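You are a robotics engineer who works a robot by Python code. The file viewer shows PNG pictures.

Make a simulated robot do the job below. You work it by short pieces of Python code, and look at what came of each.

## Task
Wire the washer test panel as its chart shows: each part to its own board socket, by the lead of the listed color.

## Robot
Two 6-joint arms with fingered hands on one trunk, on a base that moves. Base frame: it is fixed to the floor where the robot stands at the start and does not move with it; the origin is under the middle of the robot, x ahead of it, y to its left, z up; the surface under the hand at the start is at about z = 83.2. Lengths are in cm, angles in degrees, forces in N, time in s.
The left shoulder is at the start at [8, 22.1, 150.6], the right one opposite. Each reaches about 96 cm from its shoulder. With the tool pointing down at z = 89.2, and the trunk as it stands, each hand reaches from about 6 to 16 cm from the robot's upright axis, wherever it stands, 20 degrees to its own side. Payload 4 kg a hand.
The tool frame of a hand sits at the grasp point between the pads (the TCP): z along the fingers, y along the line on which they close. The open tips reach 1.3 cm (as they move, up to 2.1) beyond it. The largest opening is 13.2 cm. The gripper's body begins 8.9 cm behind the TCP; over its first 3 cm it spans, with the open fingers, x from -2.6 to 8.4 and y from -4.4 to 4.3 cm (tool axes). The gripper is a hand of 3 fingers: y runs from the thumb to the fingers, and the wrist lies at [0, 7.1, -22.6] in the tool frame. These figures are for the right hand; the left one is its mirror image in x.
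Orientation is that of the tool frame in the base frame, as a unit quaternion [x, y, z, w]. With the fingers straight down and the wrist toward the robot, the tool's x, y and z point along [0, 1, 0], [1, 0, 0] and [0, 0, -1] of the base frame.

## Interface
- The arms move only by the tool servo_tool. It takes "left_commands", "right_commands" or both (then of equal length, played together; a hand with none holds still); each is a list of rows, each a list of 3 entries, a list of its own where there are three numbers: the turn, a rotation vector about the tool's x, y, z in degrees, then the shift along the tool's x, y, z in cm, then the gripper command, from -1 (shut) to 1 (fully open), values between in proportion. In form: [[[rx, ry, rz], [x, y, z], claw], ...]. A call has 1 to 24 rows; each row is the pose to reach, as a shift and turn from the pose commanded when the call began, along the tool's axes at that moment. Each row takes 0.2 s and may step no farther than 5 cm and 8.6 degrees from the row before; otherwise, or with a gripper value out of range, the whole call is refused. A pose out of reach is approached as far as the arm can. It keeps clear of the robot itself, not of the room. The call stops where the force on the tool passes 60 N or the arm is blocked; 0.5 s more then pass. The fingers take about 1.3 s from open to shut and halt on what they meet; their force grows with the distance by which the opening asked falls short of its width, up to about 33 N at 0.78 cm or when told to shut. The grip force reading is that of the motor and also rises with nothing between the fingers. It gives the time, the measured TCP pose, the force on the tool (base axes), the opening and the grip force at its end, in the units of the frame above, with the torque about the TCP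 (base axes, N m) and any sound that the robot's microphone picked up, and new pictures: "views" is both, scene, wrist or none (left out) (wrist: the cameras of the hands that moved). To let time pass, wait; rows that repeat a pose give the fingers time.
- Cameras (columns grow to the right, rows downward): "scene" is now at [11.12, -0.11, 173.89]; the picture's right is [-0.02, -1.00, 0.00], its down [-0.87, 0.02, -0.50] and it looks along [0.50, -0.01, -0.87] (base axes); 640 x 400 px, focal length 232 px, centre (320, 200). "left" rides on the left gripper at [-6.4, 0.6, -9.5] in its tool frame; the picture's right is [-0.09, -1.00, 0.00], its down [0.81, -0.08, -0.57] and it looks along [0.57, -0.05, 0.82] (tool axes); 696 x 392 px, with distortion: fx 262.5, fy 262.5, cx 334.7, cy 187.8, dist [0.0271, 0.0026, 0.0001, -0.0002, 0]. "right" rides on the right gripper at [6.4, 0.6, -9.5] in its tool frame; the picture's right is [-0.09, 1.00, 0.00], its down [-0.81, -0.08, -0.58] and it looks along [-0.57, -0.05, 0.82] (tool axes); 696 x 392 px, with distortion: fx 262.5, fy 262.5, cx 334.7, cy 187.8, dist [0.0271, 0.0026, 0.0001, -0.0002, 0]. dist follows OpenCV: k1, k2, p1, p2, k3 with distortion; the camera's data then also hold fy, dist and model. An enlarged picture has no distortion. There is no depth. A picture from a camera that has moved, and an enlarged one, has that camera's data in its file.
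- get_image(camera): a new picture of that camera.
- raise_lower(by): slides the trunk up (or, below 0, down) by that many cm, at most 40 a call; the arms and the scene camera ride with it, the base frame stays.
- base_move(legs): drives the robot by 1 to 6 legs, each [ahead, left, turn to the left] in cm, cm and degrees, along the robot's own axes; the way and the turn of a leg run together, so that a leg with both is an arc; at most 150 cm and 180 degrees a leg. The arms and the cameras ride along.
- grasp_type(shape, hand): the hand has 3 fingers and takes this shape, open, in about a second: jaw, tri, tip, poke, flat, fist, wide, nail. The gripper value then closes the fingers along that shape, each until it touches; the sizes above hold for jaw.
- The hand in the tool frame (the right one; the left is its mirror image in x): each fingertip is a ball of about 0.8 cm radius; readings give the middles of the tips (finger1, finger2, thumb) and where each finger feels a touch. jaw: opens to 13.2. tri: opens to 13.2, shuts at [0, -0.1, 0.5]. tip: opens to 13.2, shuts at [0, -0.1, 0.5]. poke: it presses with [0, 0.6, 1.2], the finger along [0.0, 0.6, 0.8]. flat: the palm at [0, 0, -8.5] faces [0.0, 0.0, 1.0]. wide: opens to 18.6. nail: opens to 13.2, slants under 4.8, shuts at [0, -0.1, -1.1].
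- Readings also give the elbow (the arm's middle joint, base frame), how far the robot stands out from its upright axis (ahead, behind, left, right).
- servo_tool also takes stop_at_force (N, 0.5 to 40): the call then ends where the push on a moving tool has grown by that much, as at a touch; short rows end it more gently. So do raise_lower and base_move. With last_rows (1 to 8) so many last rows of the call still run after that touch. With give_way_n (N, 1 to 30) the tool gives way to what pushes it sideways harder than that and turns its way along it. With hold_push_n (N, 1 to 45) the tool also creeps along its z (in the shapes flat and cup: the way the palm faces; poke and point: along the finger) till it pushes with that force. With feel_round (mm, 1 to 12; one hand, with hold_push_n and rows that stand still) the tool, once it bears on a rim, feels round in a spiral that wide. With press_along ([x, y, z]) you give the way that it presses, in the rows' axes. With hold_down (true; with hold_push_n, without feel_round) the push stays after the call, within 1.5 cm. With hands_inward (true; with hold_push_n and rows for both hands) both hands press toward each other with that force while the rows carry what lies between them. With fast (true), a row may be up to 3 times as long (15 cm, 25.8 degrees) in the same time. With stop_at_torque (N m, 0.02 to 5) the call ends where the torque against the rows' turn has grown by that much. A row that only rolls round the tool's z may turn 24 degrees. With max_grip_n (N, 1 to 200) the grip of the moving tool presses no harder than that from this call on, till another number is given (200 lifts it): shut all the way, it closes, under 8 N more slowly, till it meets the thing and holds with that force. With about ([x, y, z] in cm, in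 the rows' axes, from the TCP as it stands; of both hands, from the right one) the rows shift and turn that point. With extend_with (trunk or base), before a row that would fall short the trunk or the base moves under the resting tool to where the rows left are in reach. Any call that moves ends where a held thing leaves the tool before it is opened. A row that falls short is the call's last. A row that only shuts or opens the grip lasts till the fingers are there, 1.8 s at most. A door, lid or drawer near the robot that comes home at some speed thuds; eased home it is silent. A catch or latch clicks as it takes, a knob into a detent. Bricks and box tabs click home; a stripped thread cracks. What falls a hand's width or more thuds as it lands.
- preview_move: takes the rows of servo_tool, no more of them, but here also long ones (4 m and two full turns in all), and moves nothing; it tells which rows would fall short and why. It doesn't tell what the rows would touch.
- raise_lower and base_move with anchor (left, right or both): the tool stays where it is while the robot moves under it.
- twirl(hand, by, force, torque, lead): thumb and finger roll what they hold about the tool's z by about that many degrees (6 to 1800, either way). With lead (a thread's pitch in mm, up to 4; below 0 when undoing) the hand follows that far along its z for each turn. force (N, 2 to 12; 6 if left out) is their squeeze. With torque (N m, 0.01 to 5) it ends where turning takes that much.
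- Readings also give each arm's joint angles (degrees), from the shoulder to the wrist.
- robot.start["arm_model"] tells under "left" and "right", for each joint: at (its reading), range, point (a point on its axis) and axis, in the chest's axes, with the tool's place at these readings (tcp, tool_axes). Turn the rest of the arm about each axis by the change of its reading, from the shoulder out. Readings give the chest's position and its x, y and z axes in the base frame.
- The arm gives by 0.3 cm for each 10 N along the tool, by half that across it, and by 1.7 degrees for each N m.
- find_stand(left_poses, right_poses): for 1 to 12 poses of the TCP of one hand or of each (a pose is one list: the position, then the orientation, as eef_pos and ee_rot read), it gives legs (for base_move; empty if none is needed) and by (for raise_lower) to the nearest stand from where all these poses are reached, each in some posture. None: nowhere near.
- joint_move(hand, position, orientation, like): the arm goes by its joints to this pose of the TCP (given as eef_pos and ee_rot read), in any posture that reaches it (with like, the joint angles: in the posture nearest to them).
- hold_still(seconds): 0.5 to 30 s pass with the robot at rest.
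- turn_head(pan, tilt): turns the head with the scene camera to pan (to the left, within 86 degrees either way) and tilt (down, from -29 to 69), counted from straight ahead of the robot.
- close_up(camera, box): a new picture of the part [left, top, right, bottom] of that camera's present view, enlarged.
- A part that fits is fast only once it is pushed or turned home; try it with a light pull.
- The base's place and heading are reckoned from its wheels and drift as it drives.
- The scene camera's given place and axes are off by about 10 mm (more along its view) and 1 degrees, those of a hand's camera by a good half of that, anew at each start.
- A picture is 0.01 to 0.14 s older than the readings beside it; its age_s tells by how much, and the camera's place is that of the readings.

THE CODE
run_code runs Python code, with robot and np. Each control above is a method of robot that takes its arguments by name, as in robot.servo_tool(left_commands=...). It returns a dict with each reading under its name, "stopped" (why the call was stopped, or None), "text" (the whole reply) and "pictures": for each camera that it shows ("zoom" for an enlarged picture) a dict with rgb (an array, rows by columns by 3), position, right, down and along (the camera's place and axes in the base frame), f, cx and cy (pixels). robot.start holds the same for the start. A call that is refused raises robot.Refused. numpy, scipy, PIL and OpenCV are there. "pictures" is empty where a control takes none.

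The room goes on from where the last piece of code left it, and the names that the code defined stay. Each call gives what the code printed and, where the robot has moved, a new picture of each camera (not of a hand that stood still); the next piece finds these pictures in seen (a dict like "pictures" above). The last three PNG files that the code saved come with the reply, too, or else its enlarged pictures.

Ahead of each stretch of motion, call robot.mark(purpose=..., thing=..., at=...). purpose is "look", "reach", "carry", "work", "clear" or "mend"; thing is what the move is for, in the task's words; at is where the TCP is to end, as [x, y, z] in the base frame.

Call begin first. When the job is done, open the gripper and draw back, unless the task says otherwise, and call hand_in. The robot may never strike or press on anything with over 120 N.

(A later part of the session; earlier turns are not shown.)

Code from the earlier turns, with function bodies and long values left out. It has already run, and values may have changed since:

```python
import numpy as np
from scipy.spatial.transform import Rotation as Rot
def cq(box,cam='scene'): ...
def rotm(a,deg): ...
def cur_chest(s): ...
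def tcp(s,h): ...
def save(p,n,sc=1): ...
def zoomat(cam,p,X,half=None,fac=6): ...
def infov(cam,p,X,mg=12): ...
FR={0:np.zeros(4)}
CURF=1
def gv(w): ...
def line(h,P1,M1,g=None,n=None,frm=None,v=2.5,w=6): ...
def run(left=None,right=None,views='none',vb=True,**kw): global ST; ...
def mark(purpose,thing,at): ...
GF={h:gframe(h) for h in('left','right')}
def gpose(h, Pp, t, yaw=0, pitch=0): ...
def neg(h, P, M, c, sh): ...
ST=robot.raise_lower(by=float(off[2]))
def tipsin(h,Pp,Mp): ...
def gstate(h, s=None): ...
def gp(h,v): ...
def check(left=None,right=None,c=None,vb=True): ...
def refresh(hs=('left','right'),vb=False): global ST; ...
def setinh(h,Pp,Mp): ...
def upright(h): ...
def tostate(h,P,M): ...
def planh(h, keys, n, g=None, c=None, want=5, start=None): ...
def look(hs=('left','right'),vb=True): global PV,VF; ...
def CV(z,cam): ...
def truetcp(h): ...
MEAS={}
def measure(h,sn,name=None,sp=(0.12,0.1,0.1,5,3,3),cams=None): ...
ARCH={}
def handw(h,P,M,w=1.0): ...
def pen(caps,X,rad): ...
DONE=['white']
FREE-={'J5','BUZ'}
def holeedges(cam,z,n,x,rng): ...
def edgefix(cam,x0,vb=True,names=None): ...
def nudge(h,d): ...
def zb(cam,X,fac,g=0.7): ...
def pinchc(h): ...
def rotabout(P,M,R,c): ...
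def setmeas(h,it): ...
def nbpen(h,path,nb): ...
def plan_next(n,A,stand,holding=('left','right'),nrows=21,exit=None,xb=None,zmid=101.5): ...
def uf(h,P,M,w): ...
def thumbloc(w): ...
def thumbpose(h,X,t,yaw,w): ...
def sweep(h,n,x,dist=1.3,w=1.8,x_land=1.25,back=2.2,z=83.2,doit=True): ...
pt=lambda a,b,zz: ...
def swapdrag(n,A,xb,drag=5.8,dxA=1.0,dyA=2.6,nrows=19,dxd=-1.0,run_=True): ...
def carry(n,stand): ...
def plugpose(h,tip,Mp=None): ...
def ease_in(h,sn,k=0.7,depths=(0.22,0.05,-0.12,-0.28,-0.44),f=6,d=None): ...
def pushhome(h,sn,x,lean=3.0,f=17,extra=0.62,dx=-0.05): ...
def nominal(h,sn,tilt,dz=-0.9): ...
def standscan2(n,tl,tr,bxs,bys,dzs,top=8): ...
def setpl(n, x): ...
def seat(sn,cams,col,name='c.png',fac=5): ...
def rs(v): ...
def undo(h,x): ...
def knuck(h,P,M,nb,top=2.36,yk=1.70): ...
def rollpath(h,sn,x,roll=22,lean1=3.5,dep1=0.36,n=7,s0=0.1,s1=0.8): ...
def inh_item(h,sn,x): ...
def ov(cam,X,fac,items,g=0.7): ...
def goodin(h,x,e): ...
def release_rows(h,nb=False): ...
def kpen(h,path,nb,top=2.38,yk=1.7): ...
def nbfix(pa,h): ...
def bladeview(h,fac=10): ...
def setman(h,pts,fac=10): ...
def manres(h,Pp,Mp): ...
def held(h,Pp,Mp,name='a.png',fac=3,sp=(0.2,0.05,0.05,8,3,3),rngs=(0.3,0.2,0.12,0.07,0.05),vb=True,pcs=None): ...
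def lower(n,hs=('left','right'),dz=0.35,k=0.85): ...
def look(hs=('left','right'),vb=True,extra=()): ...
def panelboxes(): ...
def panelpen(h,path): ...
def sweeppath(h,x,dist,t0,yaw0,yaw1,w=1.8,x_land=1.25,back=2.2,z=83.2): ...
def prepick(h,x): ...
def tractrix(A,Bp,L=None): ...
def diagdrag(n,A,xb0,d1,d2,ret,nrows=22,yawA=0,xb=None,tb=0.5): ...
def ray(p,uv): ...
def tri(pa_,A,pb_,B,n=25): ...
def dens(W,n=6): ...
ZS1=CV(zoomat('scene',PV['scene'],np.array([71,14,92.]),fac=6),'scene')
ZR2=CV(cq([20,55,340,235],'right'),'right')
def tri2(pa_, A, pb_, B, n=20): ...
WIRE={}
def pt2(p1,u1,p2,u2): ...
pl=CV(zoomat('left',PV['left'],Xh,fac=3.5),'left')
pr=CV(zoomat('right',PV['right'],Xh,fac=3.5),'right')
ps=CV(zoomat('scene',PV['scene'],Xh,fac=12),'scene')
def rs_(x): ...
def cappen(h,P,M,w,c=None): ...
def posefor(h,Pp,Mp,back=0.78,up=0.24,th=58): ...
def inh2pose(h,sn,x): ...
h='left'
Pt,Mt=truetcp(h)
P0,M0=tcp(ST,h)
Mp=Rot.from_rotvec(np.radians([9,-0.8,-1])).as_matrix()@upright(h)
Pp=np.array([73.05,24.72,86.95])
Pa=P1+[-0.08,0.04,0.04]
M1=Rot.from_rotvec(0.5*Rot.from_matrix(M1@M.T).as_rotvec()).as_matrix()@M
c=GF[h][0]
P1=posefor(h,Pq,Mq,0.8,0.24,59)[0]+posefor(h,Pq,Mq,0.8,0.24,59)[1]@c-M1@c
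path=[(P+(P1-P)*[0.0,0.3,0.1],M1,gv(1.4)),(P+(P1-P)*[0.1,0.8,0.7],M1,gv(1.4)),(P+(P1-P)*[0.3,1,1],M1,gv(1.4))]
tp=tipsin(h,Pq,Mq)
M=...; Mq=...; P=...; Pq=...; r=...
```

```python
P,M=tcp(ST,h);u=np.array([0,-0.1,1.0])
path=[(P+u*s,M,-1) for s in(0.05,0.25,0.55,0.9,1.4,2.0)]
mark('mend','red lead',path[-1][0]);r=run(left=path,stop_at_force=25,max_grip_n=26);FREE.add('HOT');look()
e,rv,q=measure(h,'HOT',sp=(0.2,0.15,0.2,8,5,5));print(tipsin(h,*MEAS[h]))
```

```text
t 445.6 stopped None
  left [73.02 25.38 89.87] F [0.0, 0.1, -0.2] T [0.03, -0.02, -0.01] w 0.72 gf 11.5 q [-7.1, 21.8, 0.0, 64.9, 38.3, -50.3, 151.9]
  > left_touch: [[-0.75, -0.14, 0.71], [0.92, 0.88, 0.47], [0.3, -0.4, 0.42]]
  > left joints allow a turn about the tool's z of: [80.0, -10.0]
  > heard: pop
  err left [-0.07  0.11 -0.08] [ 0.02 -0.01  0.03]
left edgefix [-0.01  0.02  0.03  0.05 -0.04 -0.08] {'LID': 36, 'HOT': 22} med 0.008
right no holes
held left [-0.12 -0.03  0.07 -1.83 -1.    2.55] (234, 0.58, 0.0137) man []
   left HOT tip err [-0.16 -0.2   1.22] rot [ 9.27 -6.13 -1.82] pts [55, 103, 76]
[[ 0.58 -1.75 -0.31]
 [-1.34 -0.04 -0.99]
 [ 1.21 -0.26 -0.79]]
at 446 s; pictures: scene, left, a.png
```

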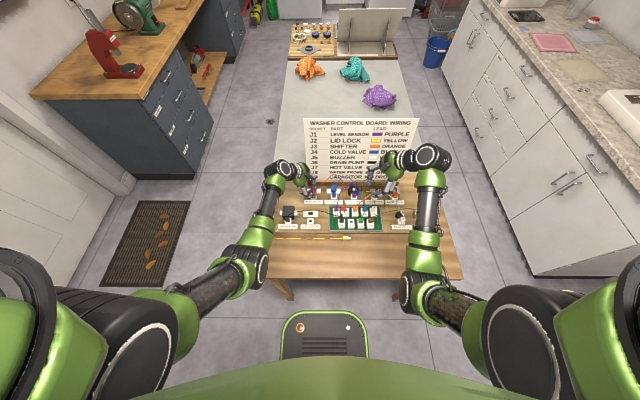

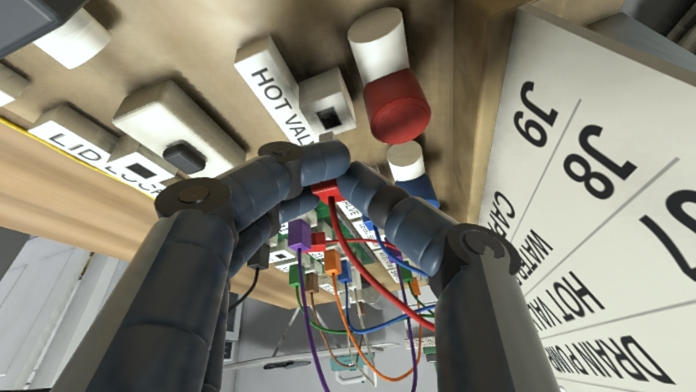

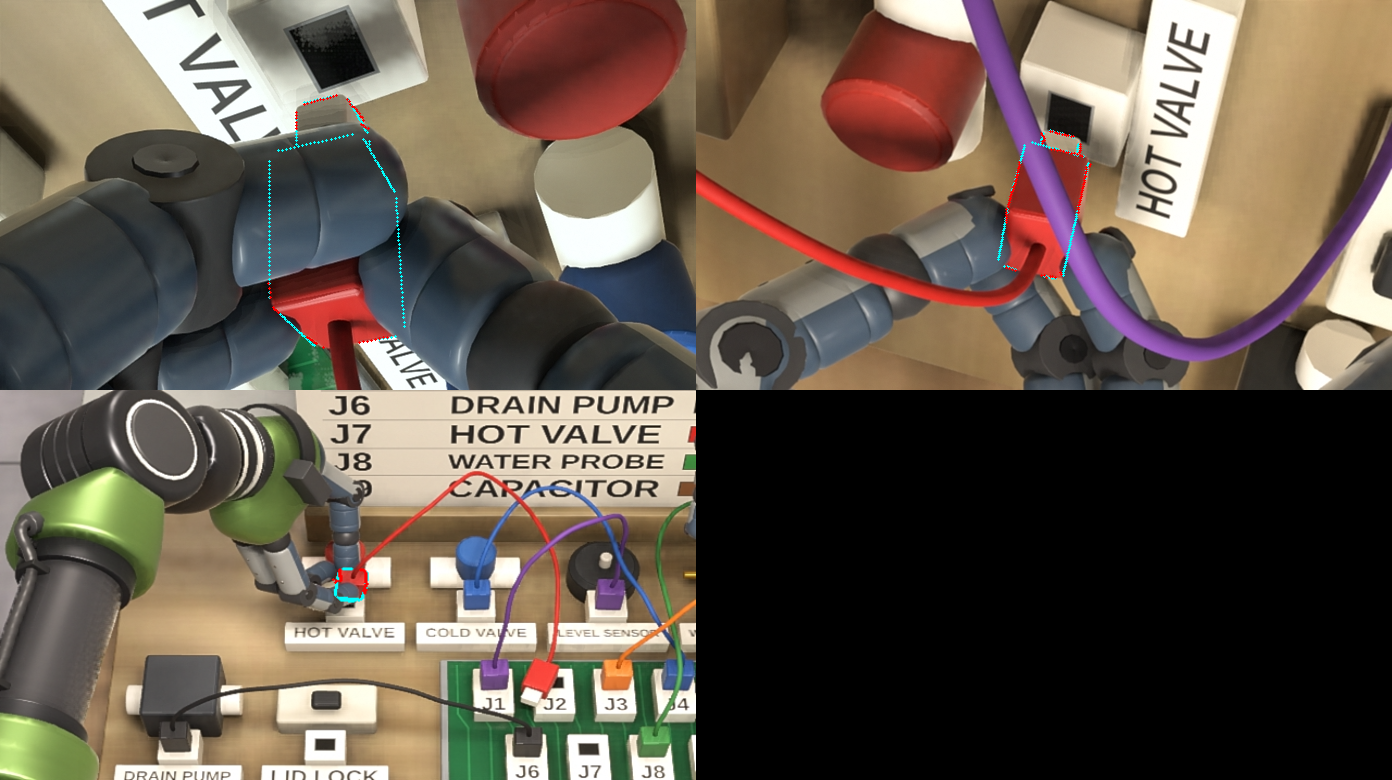

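```python
g0=gstate('left');print(g0)
pL=planh('left',[(0.45,[72.8,24.6,98,0,-5,-2]),(1,[73,24,107.5,24,-10,-8])],12,-1)
g1=tostate('left',*pL[-1][:2])
pL2=planh('left',[(1,[71.5,25,119,34,-14,-14])],10,-1,start=g1)
c_=check(left=pL+pL2);print(c_)
print([round(max(max(a[0],b[0])+r for a,b,r,n in handw('left',P,M,1.0)),1) for P,M,g in pL+pL2])
print('chart',pt2(ZS1,np.array([178,283])/2,ZR2,np.array([97,700])/2))
```

```text
[ 72.78  24.5   89.73 -20.43  -0.67  -1.09]
margins {'left': (8.0, 6, [-18.0, 25.0, 0.0, 82.0, 4.0, -70.0, 164.0]), 'right': (13.4, 0, [9.0, 13.0, 0.0, 104.0, 41.0, -86.0, 159.0])} 
 arms (13.0, 'hand', 't3', 11) low {'left': (89.3, 'u1', 0), 'right': (103.6, 'u1', 0)} step [1.7 4.3]
(8.0, 13.0, np.True_)
[np.float64(79.0), np.float64(79.0), np.float64(78.9), np.float64(78.9), np.float64(78.8), np.float64(78.7), np.float64(78.6), np.float64(78.5), np.float64(78.4), np.float64(78.3), np.float64(78.2), np.float64(78.1), np.float64(78.0), np.float64(77.8), np.float64(77.5), np.float64(77.3), np.float64(77.0), np.float64(76.8), np.float64(76.5), np.float64(76.3), np.float64(76.1), np.float64(75.9)]
chart (array([80.74, 27.84, 87.45]), np.float64(0.14637921326980582))
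at 446 s; pictures: none, as the robot has not moved
```

```python
mark('mend','red lead',pL[-1][0]);r=run(left=pL,max_grip_n=22);look(vb=False)
zs=CV(zoomat('scene',PV['scene'],np.array([70,15,94.]),fac=6),'scene');save(zs['rgb'],'a.png',2)
zr=CV(cq([120,0,400,250],'right'),'right');save(zr['rgb'],'b.png',2)
```

```text
t 449.0 stopped None
  left [ 73.19  24.5  108.02] F [-0.3, -0.7, -0.5] T [-0.02, -0.03, 0.01] w 0.69 gf 10.0 q [-26.0, 26.3, 0.0, 90.0, -14.8, -77.8, 162.5]
  > left_touch: [-, [0.84, 0.8, 0.38], [0.24, -0.53, 0.36]]
  > left joints allow a turn about the tool's z of: [80.0, -10.0]
  err left [-0.06  0.2  -0.1 ] [-0.04 -0.34  0.29]
at 449 s; pictures: scene, left, a.png, b.png
```

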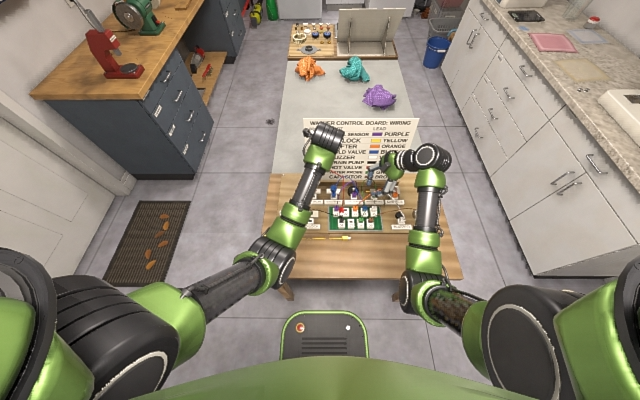

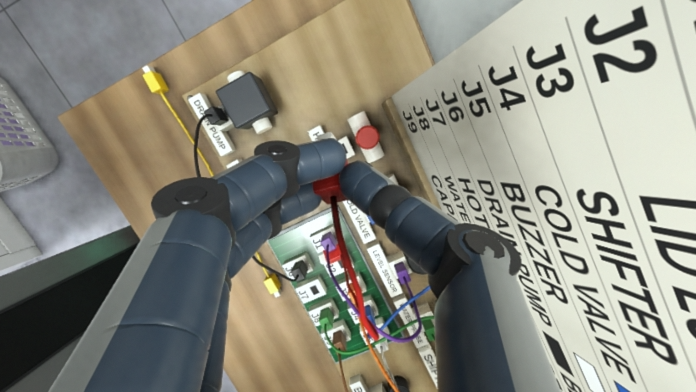

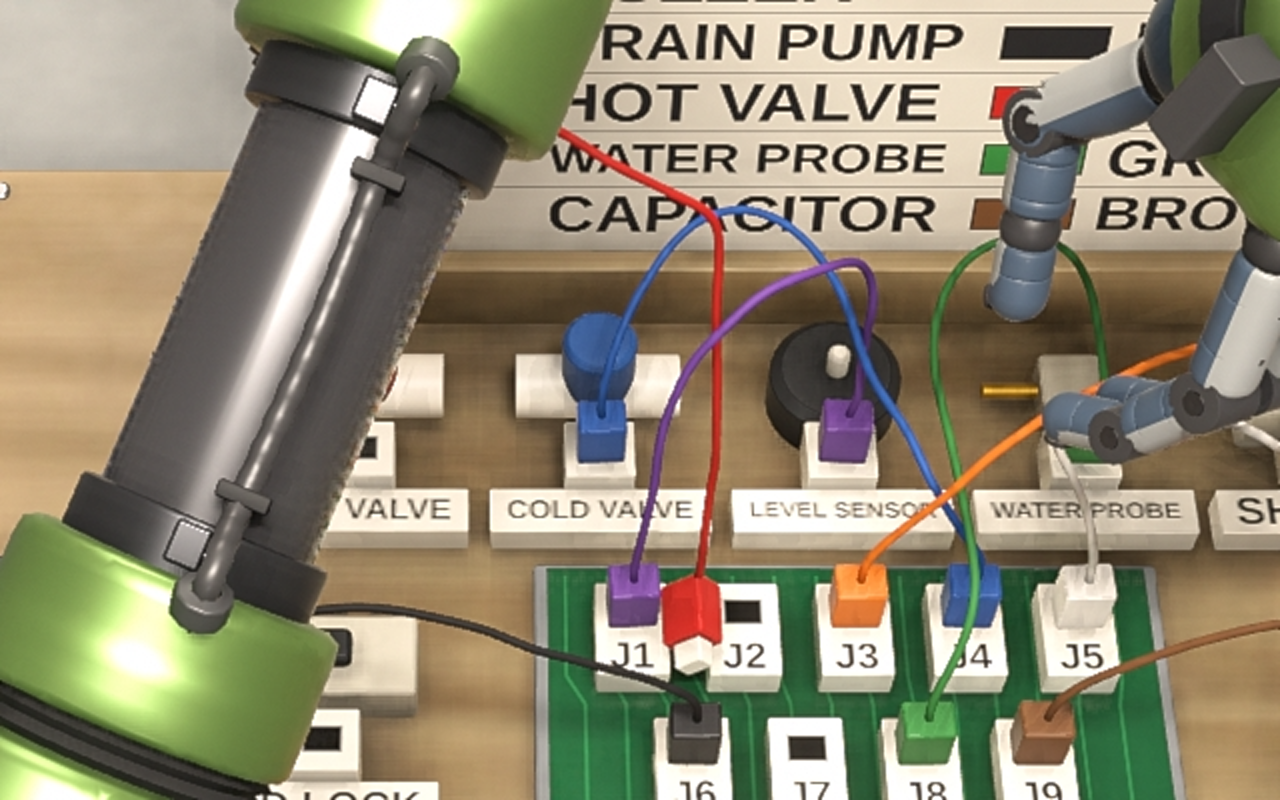

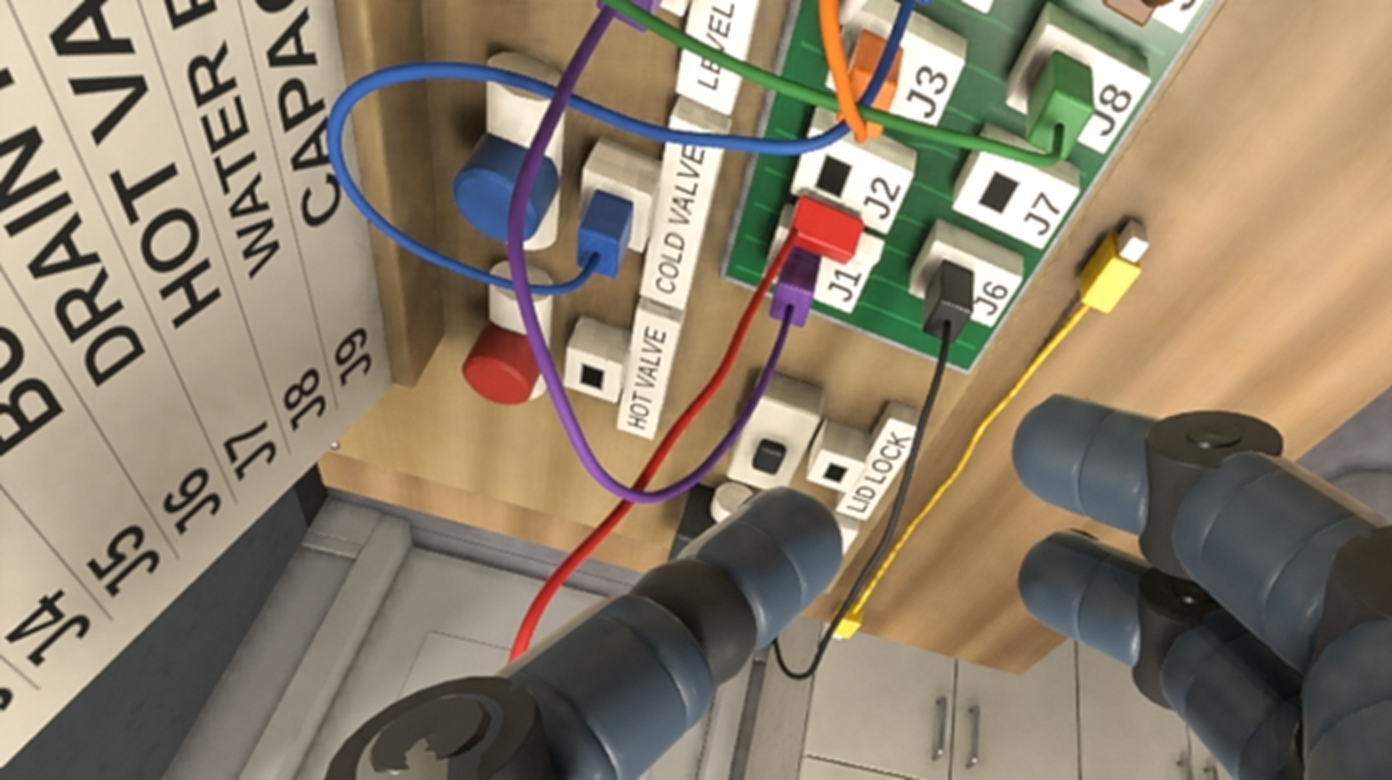

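```python
W=tri2(zs,np.array([[700,580],[708,520],[716,440],[717,340],[718,250],[708,212],[660,185],[600,152],[562,130]])/2,zr,np.array([[797,235],[765,280],[740,325],[722,372],[680,425],[640,485],[600,535],[555,580],[528,620],[515,660]])/2);print(W)
Wp=tri2(zs,np.array([[636,575],[648,500],[660,420],[685,365],[717,332],[770,292],[820,270],[858,262],[872,300],[855,405]])/2,zr,np.array([[789,312],[775,365],[740,425],[695,478],[650,497],[610,482],[570,420],[530,320],[515,230],[530,160],[570,80],[610,10]])/2);print(Wp)
print(gstate('left'))
```

```text
[[ 66.8   12.71  87.01   0.06]
 [ 67.48  12.59  90.06   0.02]
 [ 67.96  12.62  94.58   0.02]
 [ 69.08  12.87  98.98   0.04]
 [ 70.23  13.03 102.31   0.04]
 [ 70.58  13.44 103.85   0.02]
 [ 71.    14.88 104.1    0.72]
 [ 71.69  16.63 103.85   1.99]
 [ 72.13  17.75 103.74   2.82]]
[[ 66.24  15.06  88.36   0.03]
 [ 66.63  14.85  92.88   0.  ]
 [ 67.58  14.61  96.43   0.03]
 [ 68.49  13.89  98.4    0.03]
 [ 69.07  12.9   99.44   0.02]
 [ 70.24  11.19 100.01   0.02]
 [ 71.39   9.46  99.59   0.02]
 [ 72.24   8.08  98.83   0.02]
 [ 73.15   7.14  95.34   0.  ]
 [ 73.16   7.05  88.87   0.32]]
[ 72.86  24.17 107.45  24.    -9.82  -8.4 ]
at 449 s; pictures: none, as the robot has not moved
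```

```python
pL=planh('left',[(0.5,[75.3,26.3,111.8,28,-9,-10]),(1,[74.5,30.5,115,34,-10,-12])],8,-1)
c_=check(left=pL);print(c_)
if c_[0]>2 and c_[2]:
    mark('mend','red lead',pL[-1][0]);r=run(left=pL,stop_at_force=3.5);look(vb=False)
    zs=CV(zoomat('scene',PV['scene'],np.array([70,17,95.]),fac=6),'scene');save(zs['rgb'],'a.png',2)
    zr=CV(cq([120,0,400,250],'right'),'right');save(zr['rgb'],'b.png',2)
```

```text
margins {'left': (10.0, 0, [-26.0, 28.0, 0.0, 89.0, -15.0, -78.0, 162.0]), 'right': (13.5, 0, [9.0, 12.0, 0.0, 104.0, 41.0, -86.0, 158.0])} 
 arms (13.9, 'hand', 't3', 0) low {'left': (107.3, 'l1', 0), 'right': (103.6, 'u1', 0)} step [1.5 1.7]
(10.0, 13.9, np.True_)
t 453.9 stopped None
  left [ 74.64  30.76 115.61] F [-0.8, 0.0, -0.3] T [0.03, 0.01, -0.01] w 0.69 gf 10.2 q [-23.3, 28.0, 0.0, 97.4, -21.6, -83.4, 153.5]
  > left_touch: [-, [0.97, 0.76, 0.39], [0.3, -0.53, 0.39]]
  > left joints allow a turn about the tool's z of: [60.0, -10.0]
  err left [-0.04  0.05 -0.07] [ 0.09  0.15 -0.36]
at 455 s; pictures: scene, left, a.png, b.png
```

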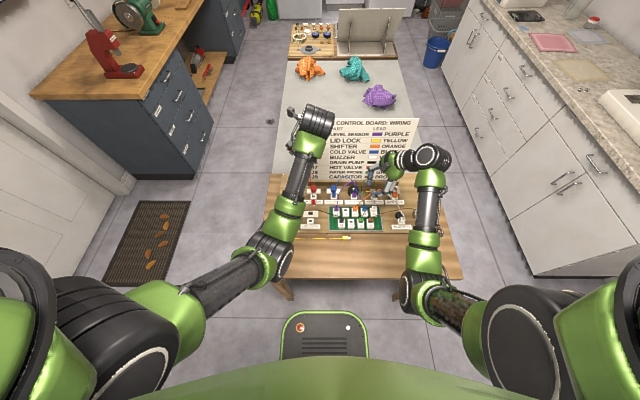

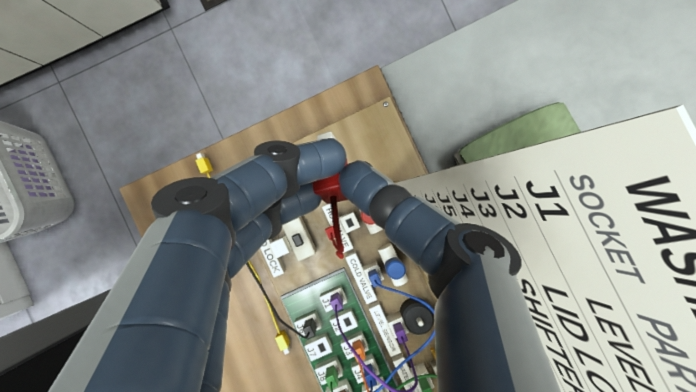

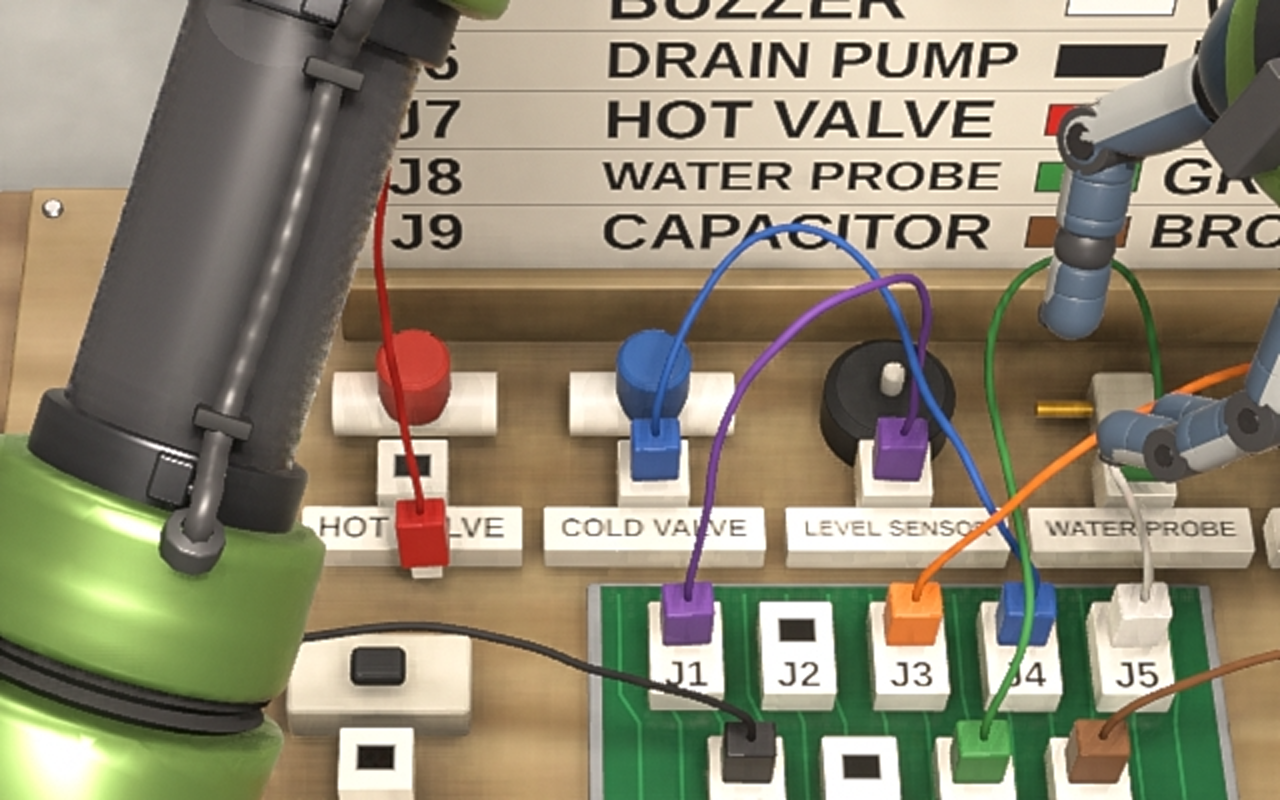

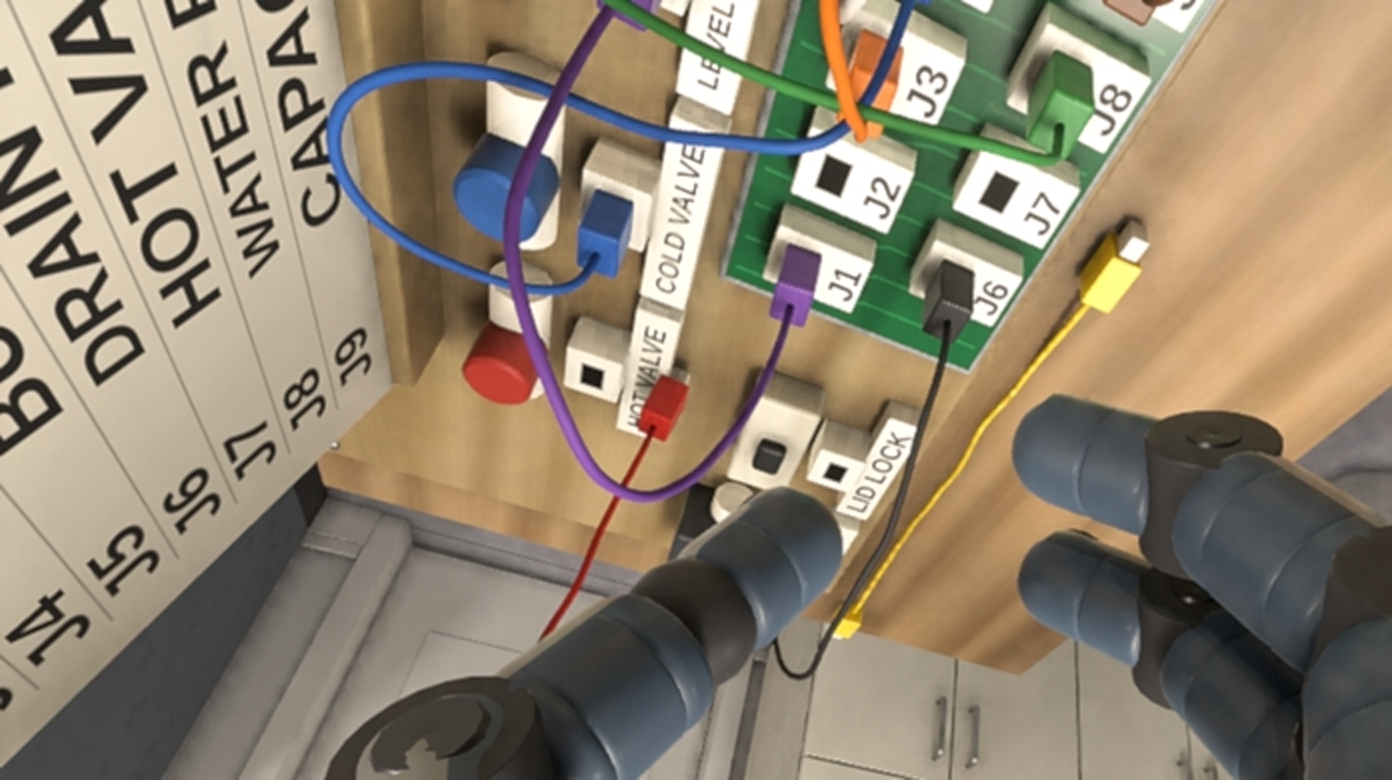

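```python
X0,e=pt2(zs,np.array([420,533])/2,zr,np.array([664,408])/2);print(X0,e)
def hang(Pp,Mp,cams=('right','scene','left'),name='a.png',sp=(0.3,0.3,0.3,10,10,10),rngs=(0.4,0.3,0.2,0.12,0.07,0.05),sig=None,fac=None):
    pcs=[]
    for cam in cams:
        if not infov(cam,PV[cam],Pp,8): continue
        dist=np.linalg.norm(np.array(PV[cam]['position'])-Pp);pc=CV(zoomat(cam,PV[cam],Pp,fac=12 if cam=='scene' else float(np.clip(dist/3.6,3,8))),cam);pc['sig']=(sig or {}).get(cam,0.03 if cam=='right' else 0.06);pcs.append(pc)
    Pq,Mq,q=held('right',Pp,Mp,pcs=pcs,name=name,sp=sp,rngs=rngs)
    print('hang',Pq,np.degrees(Rot.from_matrix(Mq@upright('right').T).as_rotvec()));return Pq,Mq,q
look(vb=True);Pp,Mp,q=hang(X0,rotm([0,1,0],10)@upright('right'))
```

```text
[69.81 24.68 86.32] 0.025429824375214457
left no holes
right no holes
held right [ 0.02 -0.54  0.24 -2.67  2.8  -0.34] (403, 0.73, 0.0073) man []
hang [69.81 25.2  86.07] [-2.63  7.2   0.57]
at 455 s; pictures: a.png
```

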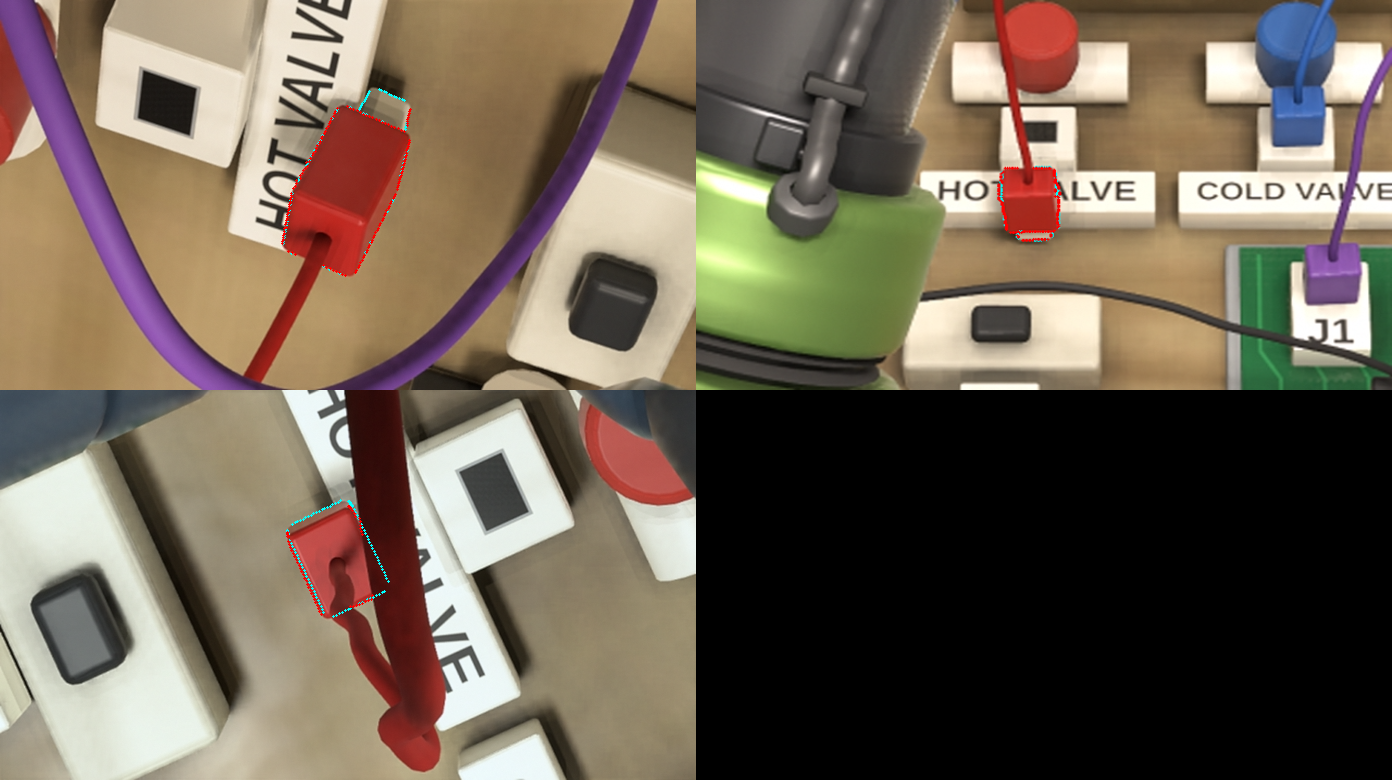

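```python
WIRE['purple']=np.r_[Wp[:,:3]];WIRE.pop('red',None)
def wirepen(h,path,names=None):
    W={n:dens(WIRE[n]) if n in WIRE else ARCH[n]+[FR[CURF][0],FR[CURF][1],0] for n in (names or DONE)};out=[]
    for P,M,g in path:
        caps=handw(h,P,M,max(1,(g+1)*6.6));out.append(max((round(float(p_[0]),1),p_[1],n) for n in W for p_ in[pen(caps,W[n],0.15)]))
    return out
cC=cur_chest(ST)
for t_ in(30,40):
  for y_ in(-10,-15):
    print(t_,y_,[round(neg('left',*gpose('left',[72,27.5,124.4],t_,y_,p_),cC,1)[0],1) for p_ in(-8,-14,-20,-26)])
for X_ in([69.5,21.5,96.2],[69.5,23,95.2],[68,22,96.2],[71,22,95]):
    P,M=gpose('right',X_,-30,0,0);print(X_,round(neg('right',P,M,cC,1)[0],1),wirepen('right',[(P,M,gv(2.4))]))
```

```text
30 -10 [np.float64(14.8), np.float64(19.0), np.float64(17.9), np.float64(16.5)]
30 -15 [np.float64(15.0), np.float64(19.7), np.float64(21.8), np.float64(20.5)]
40 -10 [np.float64(17.0), np.float64(21.0), np.float64(19.0), np.float64(16.6)]
40 -15 [np.float64(17.5), np.float64(22.2), np.float64(23.0), np.float64(20.7)]
[69.5, 21.5, 96.2] 8.0 [(-1.4, 'cam', 'purple')]
[69.5, 23, 95.2] 7.9 [(-0.9, 'cam', 'purple')]
[68, 22, 96.2] 6.4 [(-0.8, 'cam', 'purple')]
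[71, 22, 95] 10.4 [(-0.7, 'u3', 'purple')]
at 455 s; pictures: none, as the robot has not moved
```

```python
pa={'left':planh('left',[(0.9,[72,28.3,124.4,34,-10,-13])],14,-1),'right':planh('right',[(0.55,[67.5,12.5,105,-25,4,0]),(1,[69.3,17.6,100.3,-28,3,0])],14,gv(2.6))}
c_=check(pa['left'],pa['right']);print(c_,wirepen('right',pa['right']))
if c_[0]>2 and c_[1]>2 and c_[2] and max(wirepen('right',pa['right']))[0]<0.3:
    mark('mend','red lead',pa['right'][-1][0]);r=run(pa['left'],pa['right']);look(vb=False)
    Xg=np.array([69.5,22.5,95.5])
    zs=CV(zoomat('scene',PV['scene'],Xg,fac=7),'scene');save(zs['rgb'],'a.png',2)
    zr=CV(zoomat('right',PV['right'],Xg,fac=2),'right');save(zr['rgb'],'b.png',2)
```

```text
margins {'left': (18.6, 0, [-23.0, 29.0, 0.0, 97.0, -22.0, -84.0, 153.0]), 'right': (7.4, 8, [-2.0, 16.0, 0.0, 95.0, 39.0, -74.0, 165.0])} 
 arms (14.3, 'hand', 'wrist', 9) low {'left': (114.5, 'l1', 0), 'right': (98.3, 'u1', 13)} step [1.3 0.5]
(7.4, 14.3, np.True_) [(-4.8, 'u1', 'green'), (-4.7, 'u1', 'green'), (-4.9, 'u1', 'green'), (-5.3, 'u1', 'green'), (-4.8, 't1', 'purple'), (-4.4, 't1', 'purple'), (-4.4, 't1', 'purple'), (-4.2, 'u1', 'purple'), (-3.3, 'u1', 'purple'), (-2.4, 'u1', 'purple'), (-1.5, 'u1', 'purple'), (-1.0, 'u1', 'purple'), (-0.7, 'u1', 'purple'), (-0.6, 'u1', 'purple')]
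t 458.9 stopped None
  left [ 72.16  28.61 125.29] F [0.4, -0.1, 0.6] T [-0.01, 0.01, -0.03] w 0.69 gf 10.3 q [-26.7, 34.4, 0.0, 105.4, -24.1, -96.5, 151.3]
  right [ 69.65  17.18 100.38] F [0.2, 0.7, 0.3] T [0.01, -0.03, 0.02] w 2.65 gf 0.0 q [-6.1, 16.6, 0.0, 87.3, 39.9, -65.1, 163.5]
  > left_touch: [-, [0.92, 0.82, 0.4], [0.31, -0.5, 0.41]]
  > left joints allow a turn about the tool's z of: [40.0, -20.0]
  > right joints allow a turn about the tool's z of: [0.0, -100.0]
  err left [-0.01  0.1   0.2 ] [-0.59 -0.02  0.11]
  err right [ 0.03  0.24 -0.01] [ 0.09 -0.17  0.02]
at 459 s; pictures: scene, right, left, a.png, b.png
```

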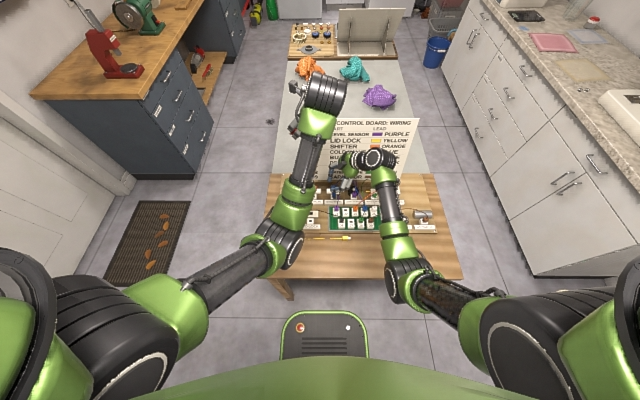

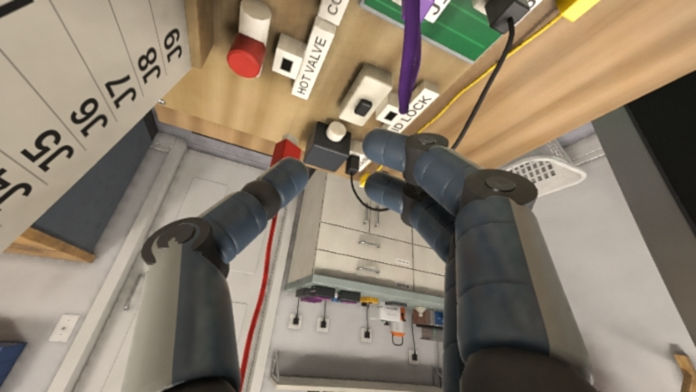

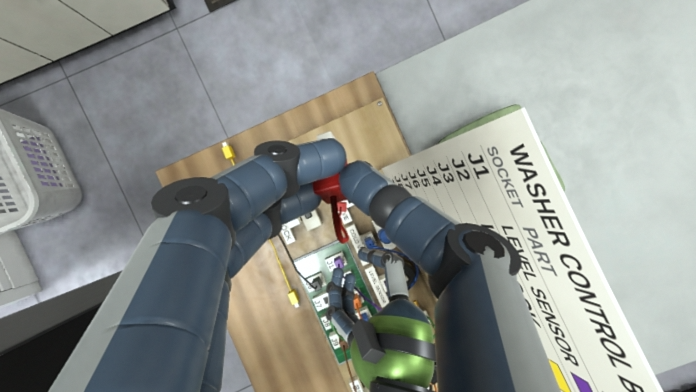

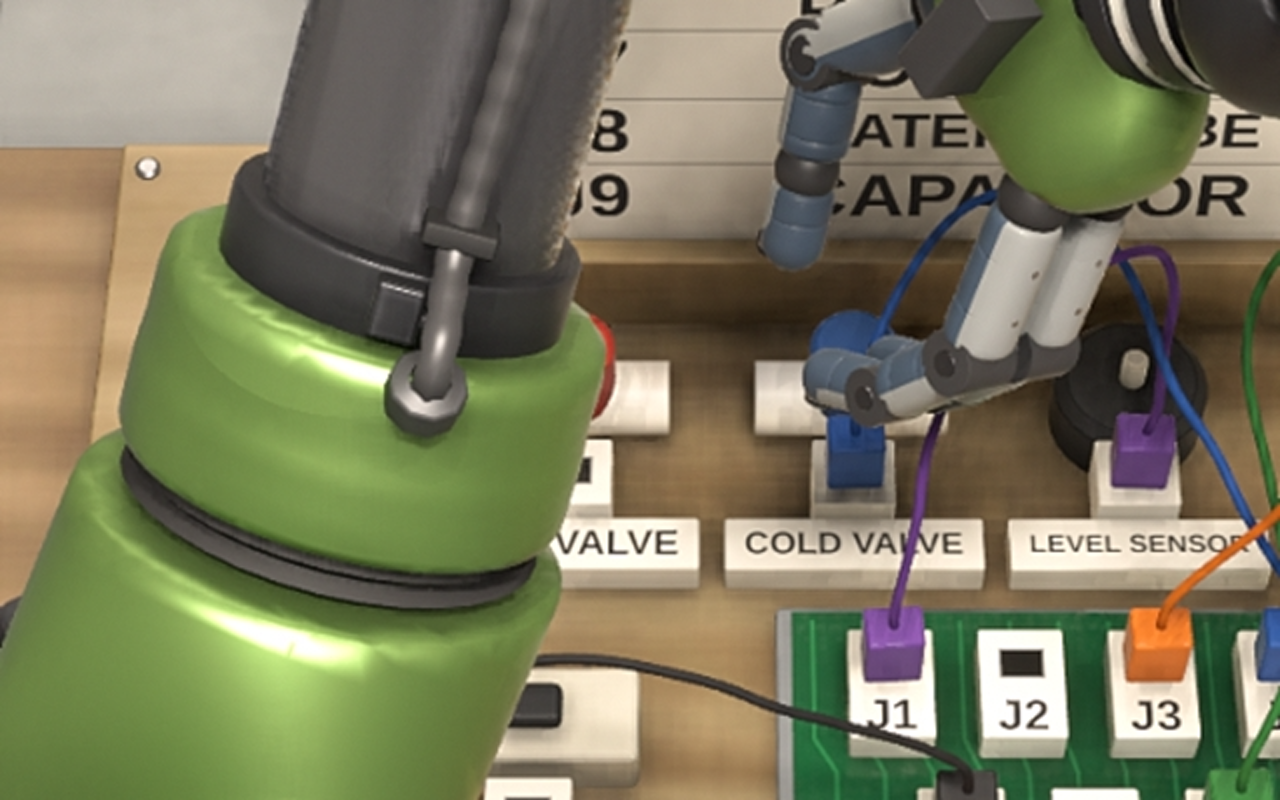

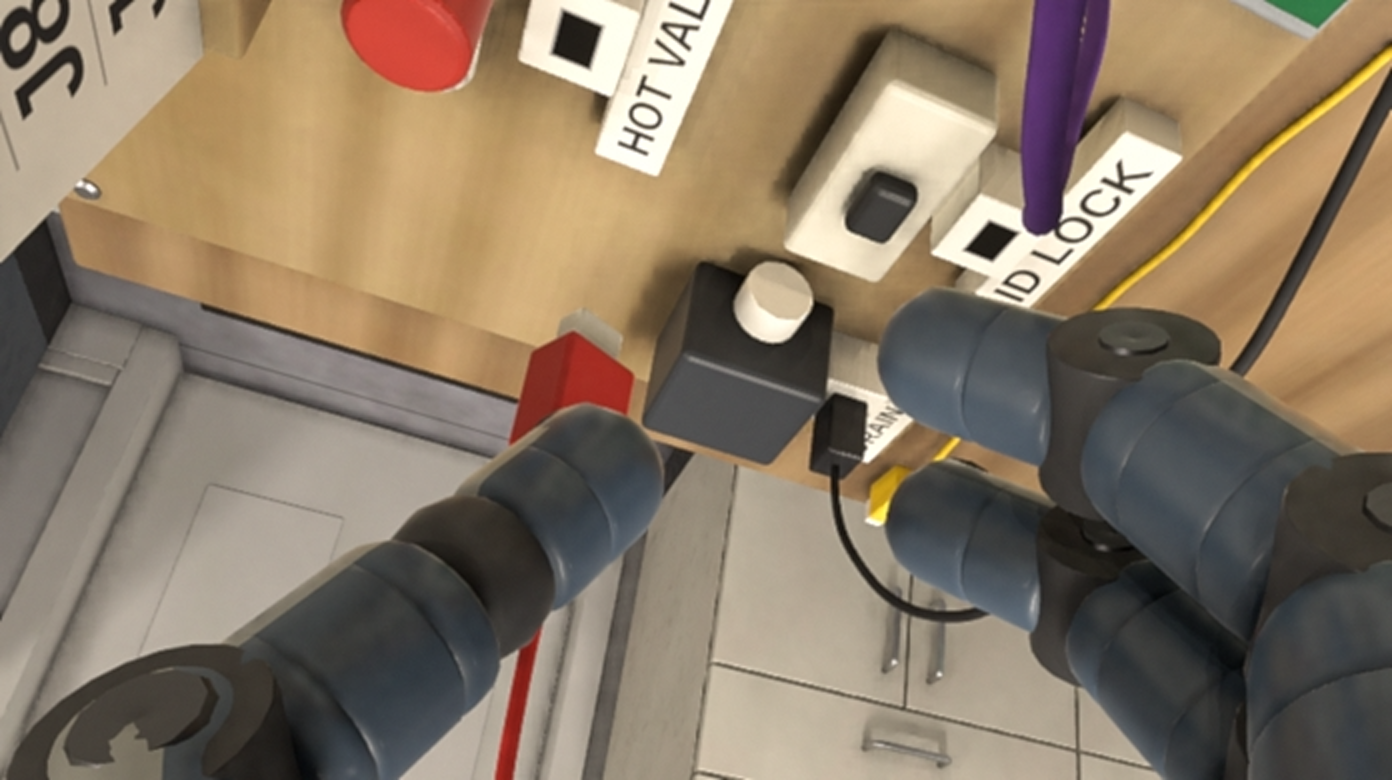

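```python
look(vb=False)
Xg=np.array([70.5,26,95.5])
zr=CV(zoomat('right',PV['right'],Xg,fac=3),'right');zl=CV(zoomat('left',PV['left'],Xg,fac=6),'left')
save(np.concatenate([zr['rgb'],zl['rgb']],0),'a.png',1.5);print(zr['position'],zl['position'])
```

```text
[ 73.21   7.06 106.33] [ 72.4   28.41 136.58]
at 459 s; pictures: a.png
```

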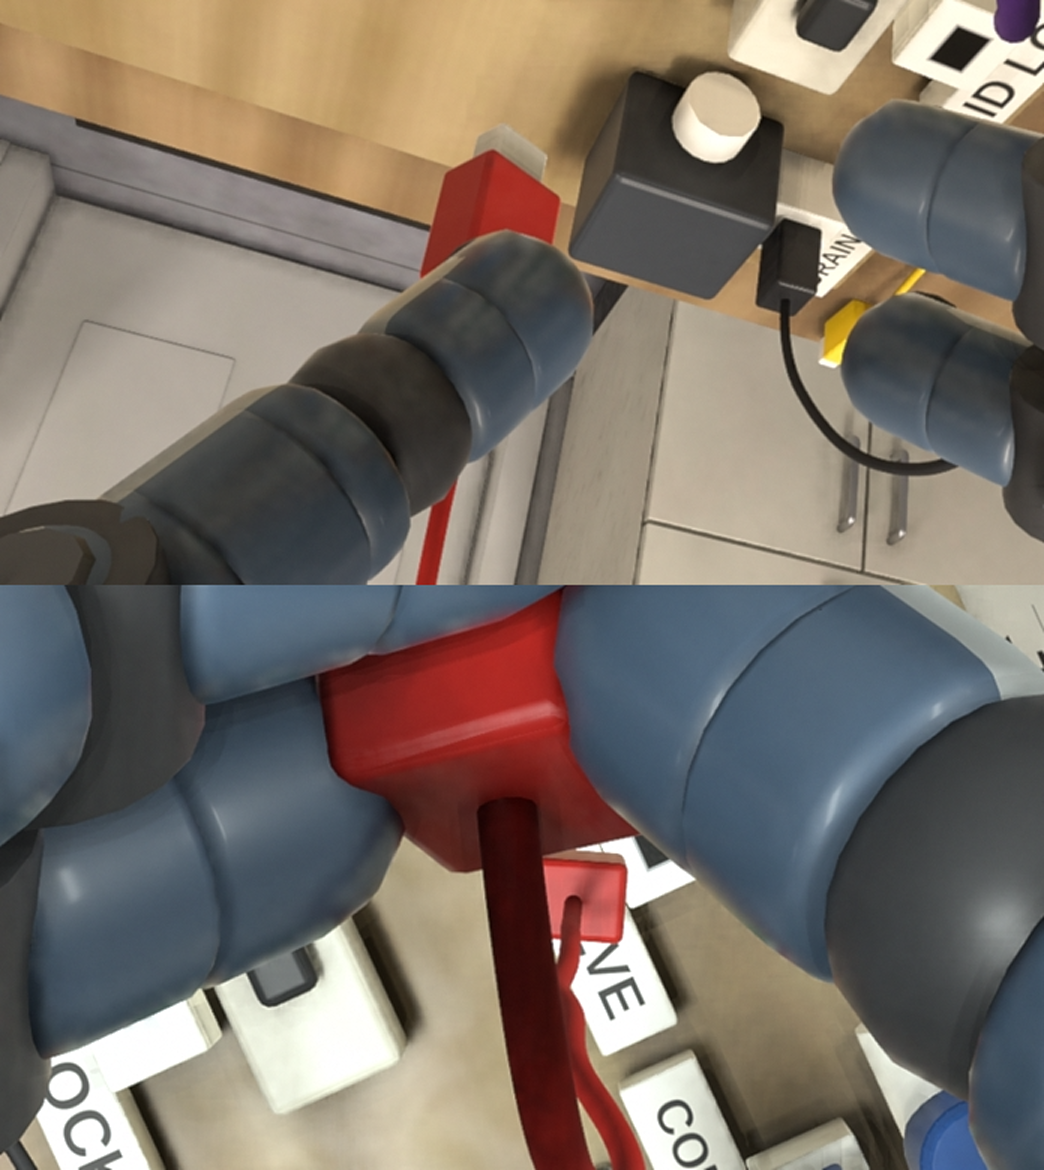

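```python
X0,e=pt2(zr,np.array([490,235])/1.5,zl,np.array([573,900-585])/1.5);print(X0,e)
Pp,Mp,q=hang(X0+[0,0,-0.3],rotm([0,0,1],64)@upright('right'),cams=('right','left'),sp=(0.4,0.4,0.4,6,6,10))
cC=cur_chest(ST);gl=gstate('left');print(gl)
for dy in(-30,-40,-50,-64):
    m=neg('left',*gp('left',gl+[0,0,0,0,dy,0]),cC,1);print(dy,round(m[0],1),m[1].round())
for yw in(0,10,20,30,40):
    P,M=gpose('right',Pp+[0,0,0.75],-30,yw,0);m=neg('right',P,M,cC,1);print(yw,round(m[0],1),m[1].round(),wirepen('right',[(P,M,gv(2.4))]))
```

```text
[71.27 25.18 95.16] 0.14740680453182106
held right [ 0.11 -0.07 -0.24  0.15  1.97  2.25] (164, 0.75, 0.0057) man []
hang [71.27 25.33 95.1 ] [ 1.23 -1.67 61.74]
[ 72.05  28.41 124.46  33.55  -9.7  -13.27]
-30 18.6 [-20.  29.   0. 115.   2. -96. 129.]
-40 16.9 [-17.  28.   0. 117.  12. -98. 121.]
-50 14.5 [ -14.   28.    0.  117.   22. -100.  114.]
-64 10.0 [ -10.   29.    0.  116.   34. -105.  104.]
0 6.4 [-14.  21.   0.  72.  39. -50. 166.] [(-3.5, 'cam', 'purple')]
10 18.7 [-12.  25.   0.  66.  47. -56. 153.] [(-3.8, 'u3', 'purple')]
20 16.6 [-12.  31.   0.  57.  52. -62. 142.] [(-3.8, 'u3', 'purple')]
30 9.8 [-11.  37.   0.  47.  56. -68. 132.] [(-4.3, 'u3', 'purple')]
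40 2.8 [-12.  46.   0.  31.  58. -72. 120.] [(-4.9, 'l3', 'purple')]
at 459 s; pictures: a.png
```

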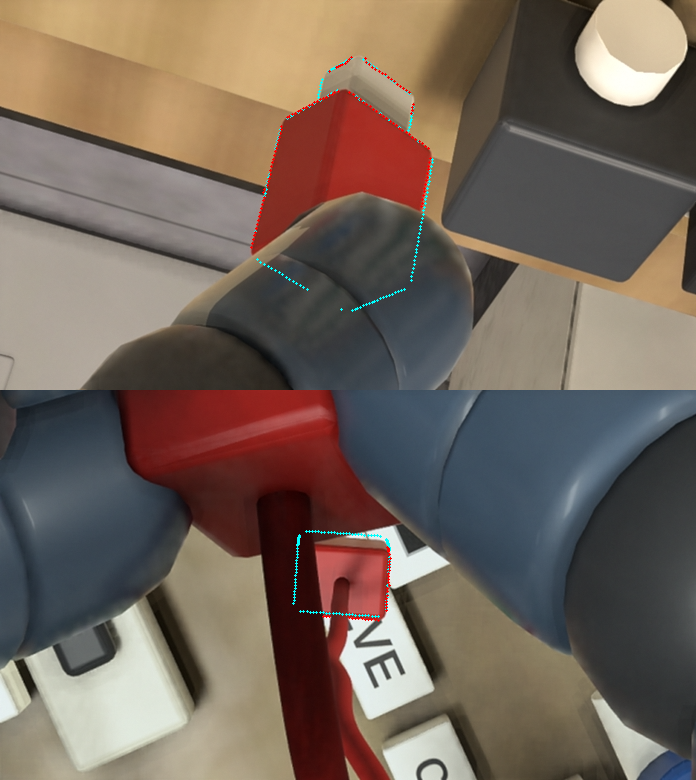

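```python
g1=gl+[0,0,0,0,-48,0];g1[:2]=[73.1,25.6]
pa={'left':planh('left',[(0.95,g1)],12,-1),'right':planh('right',[(1,[70.9,20.6,97.4,-29,13,0])],12,gv(2.6))}
c_=check(pa['left'],pa['right']);print(c_,max(wirepen('right',pa['right'])))
if c_[0]>2 and c_[1]>2 and c_[2] and max(wirepen('right',pa['right']))[0]<0.3:
    mark('mend','red lead',pa['right'][-1][0]);r=run(pa['left'],pa['right'])
```

```text
margins {'left': (17.3, 10, [-18.0, 30.0, 0.0, 113.0, 17.0, -98.0, 117.0]), 'right': (9.6, 0, [-6.0, 18.0, 0.0, 85.0, 41.0, -65.0, 162.0])} 
 arms (11.4, 't3', 'wrist', 11) low {'left': (117.8, 'fore', 6), 'right': (95.3, 'u1', 11)} step [0.4 5.5]
(9.6, 11.4, np.True_) (-0.2, 'u3', 'purple')
t 462.5 stopped None
  left [ 73.41  25.68 125.23] F [0.4, 0.0, -0.2] T [-0.02, 0.01, 0.02] w 0.69 gf 9.7 q [-18.1, 29.9, 0.0, 114.3, 17.2, -98.6, 116.9]
  right [71.33 19.69 97.5 ] F [-0.2, 0.6, -0.1] T [-0.01, -0.01, 0.03] w 2.65 gf 0.1 q [-7.5, 23.8, 0.0, 71.9, 47.6, -65.3, 151.0]
  > left_touch: [-, [0.89, 0.72, 0.36], [0.3, -0.48, 0.41]]
  > left joints allow a turn about the tool's z of: [20.0, -60.0]
  > right joints allow a turn about the tool's z of: [10.0, -90.0]
  err left [0.04 0.06 0.09] [0.1  0.26 0.02]
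  err right [ 0.   -0.31  0.02] [-0.    0.41  0.18]
at 463 s; pictures: scene, right, left
```

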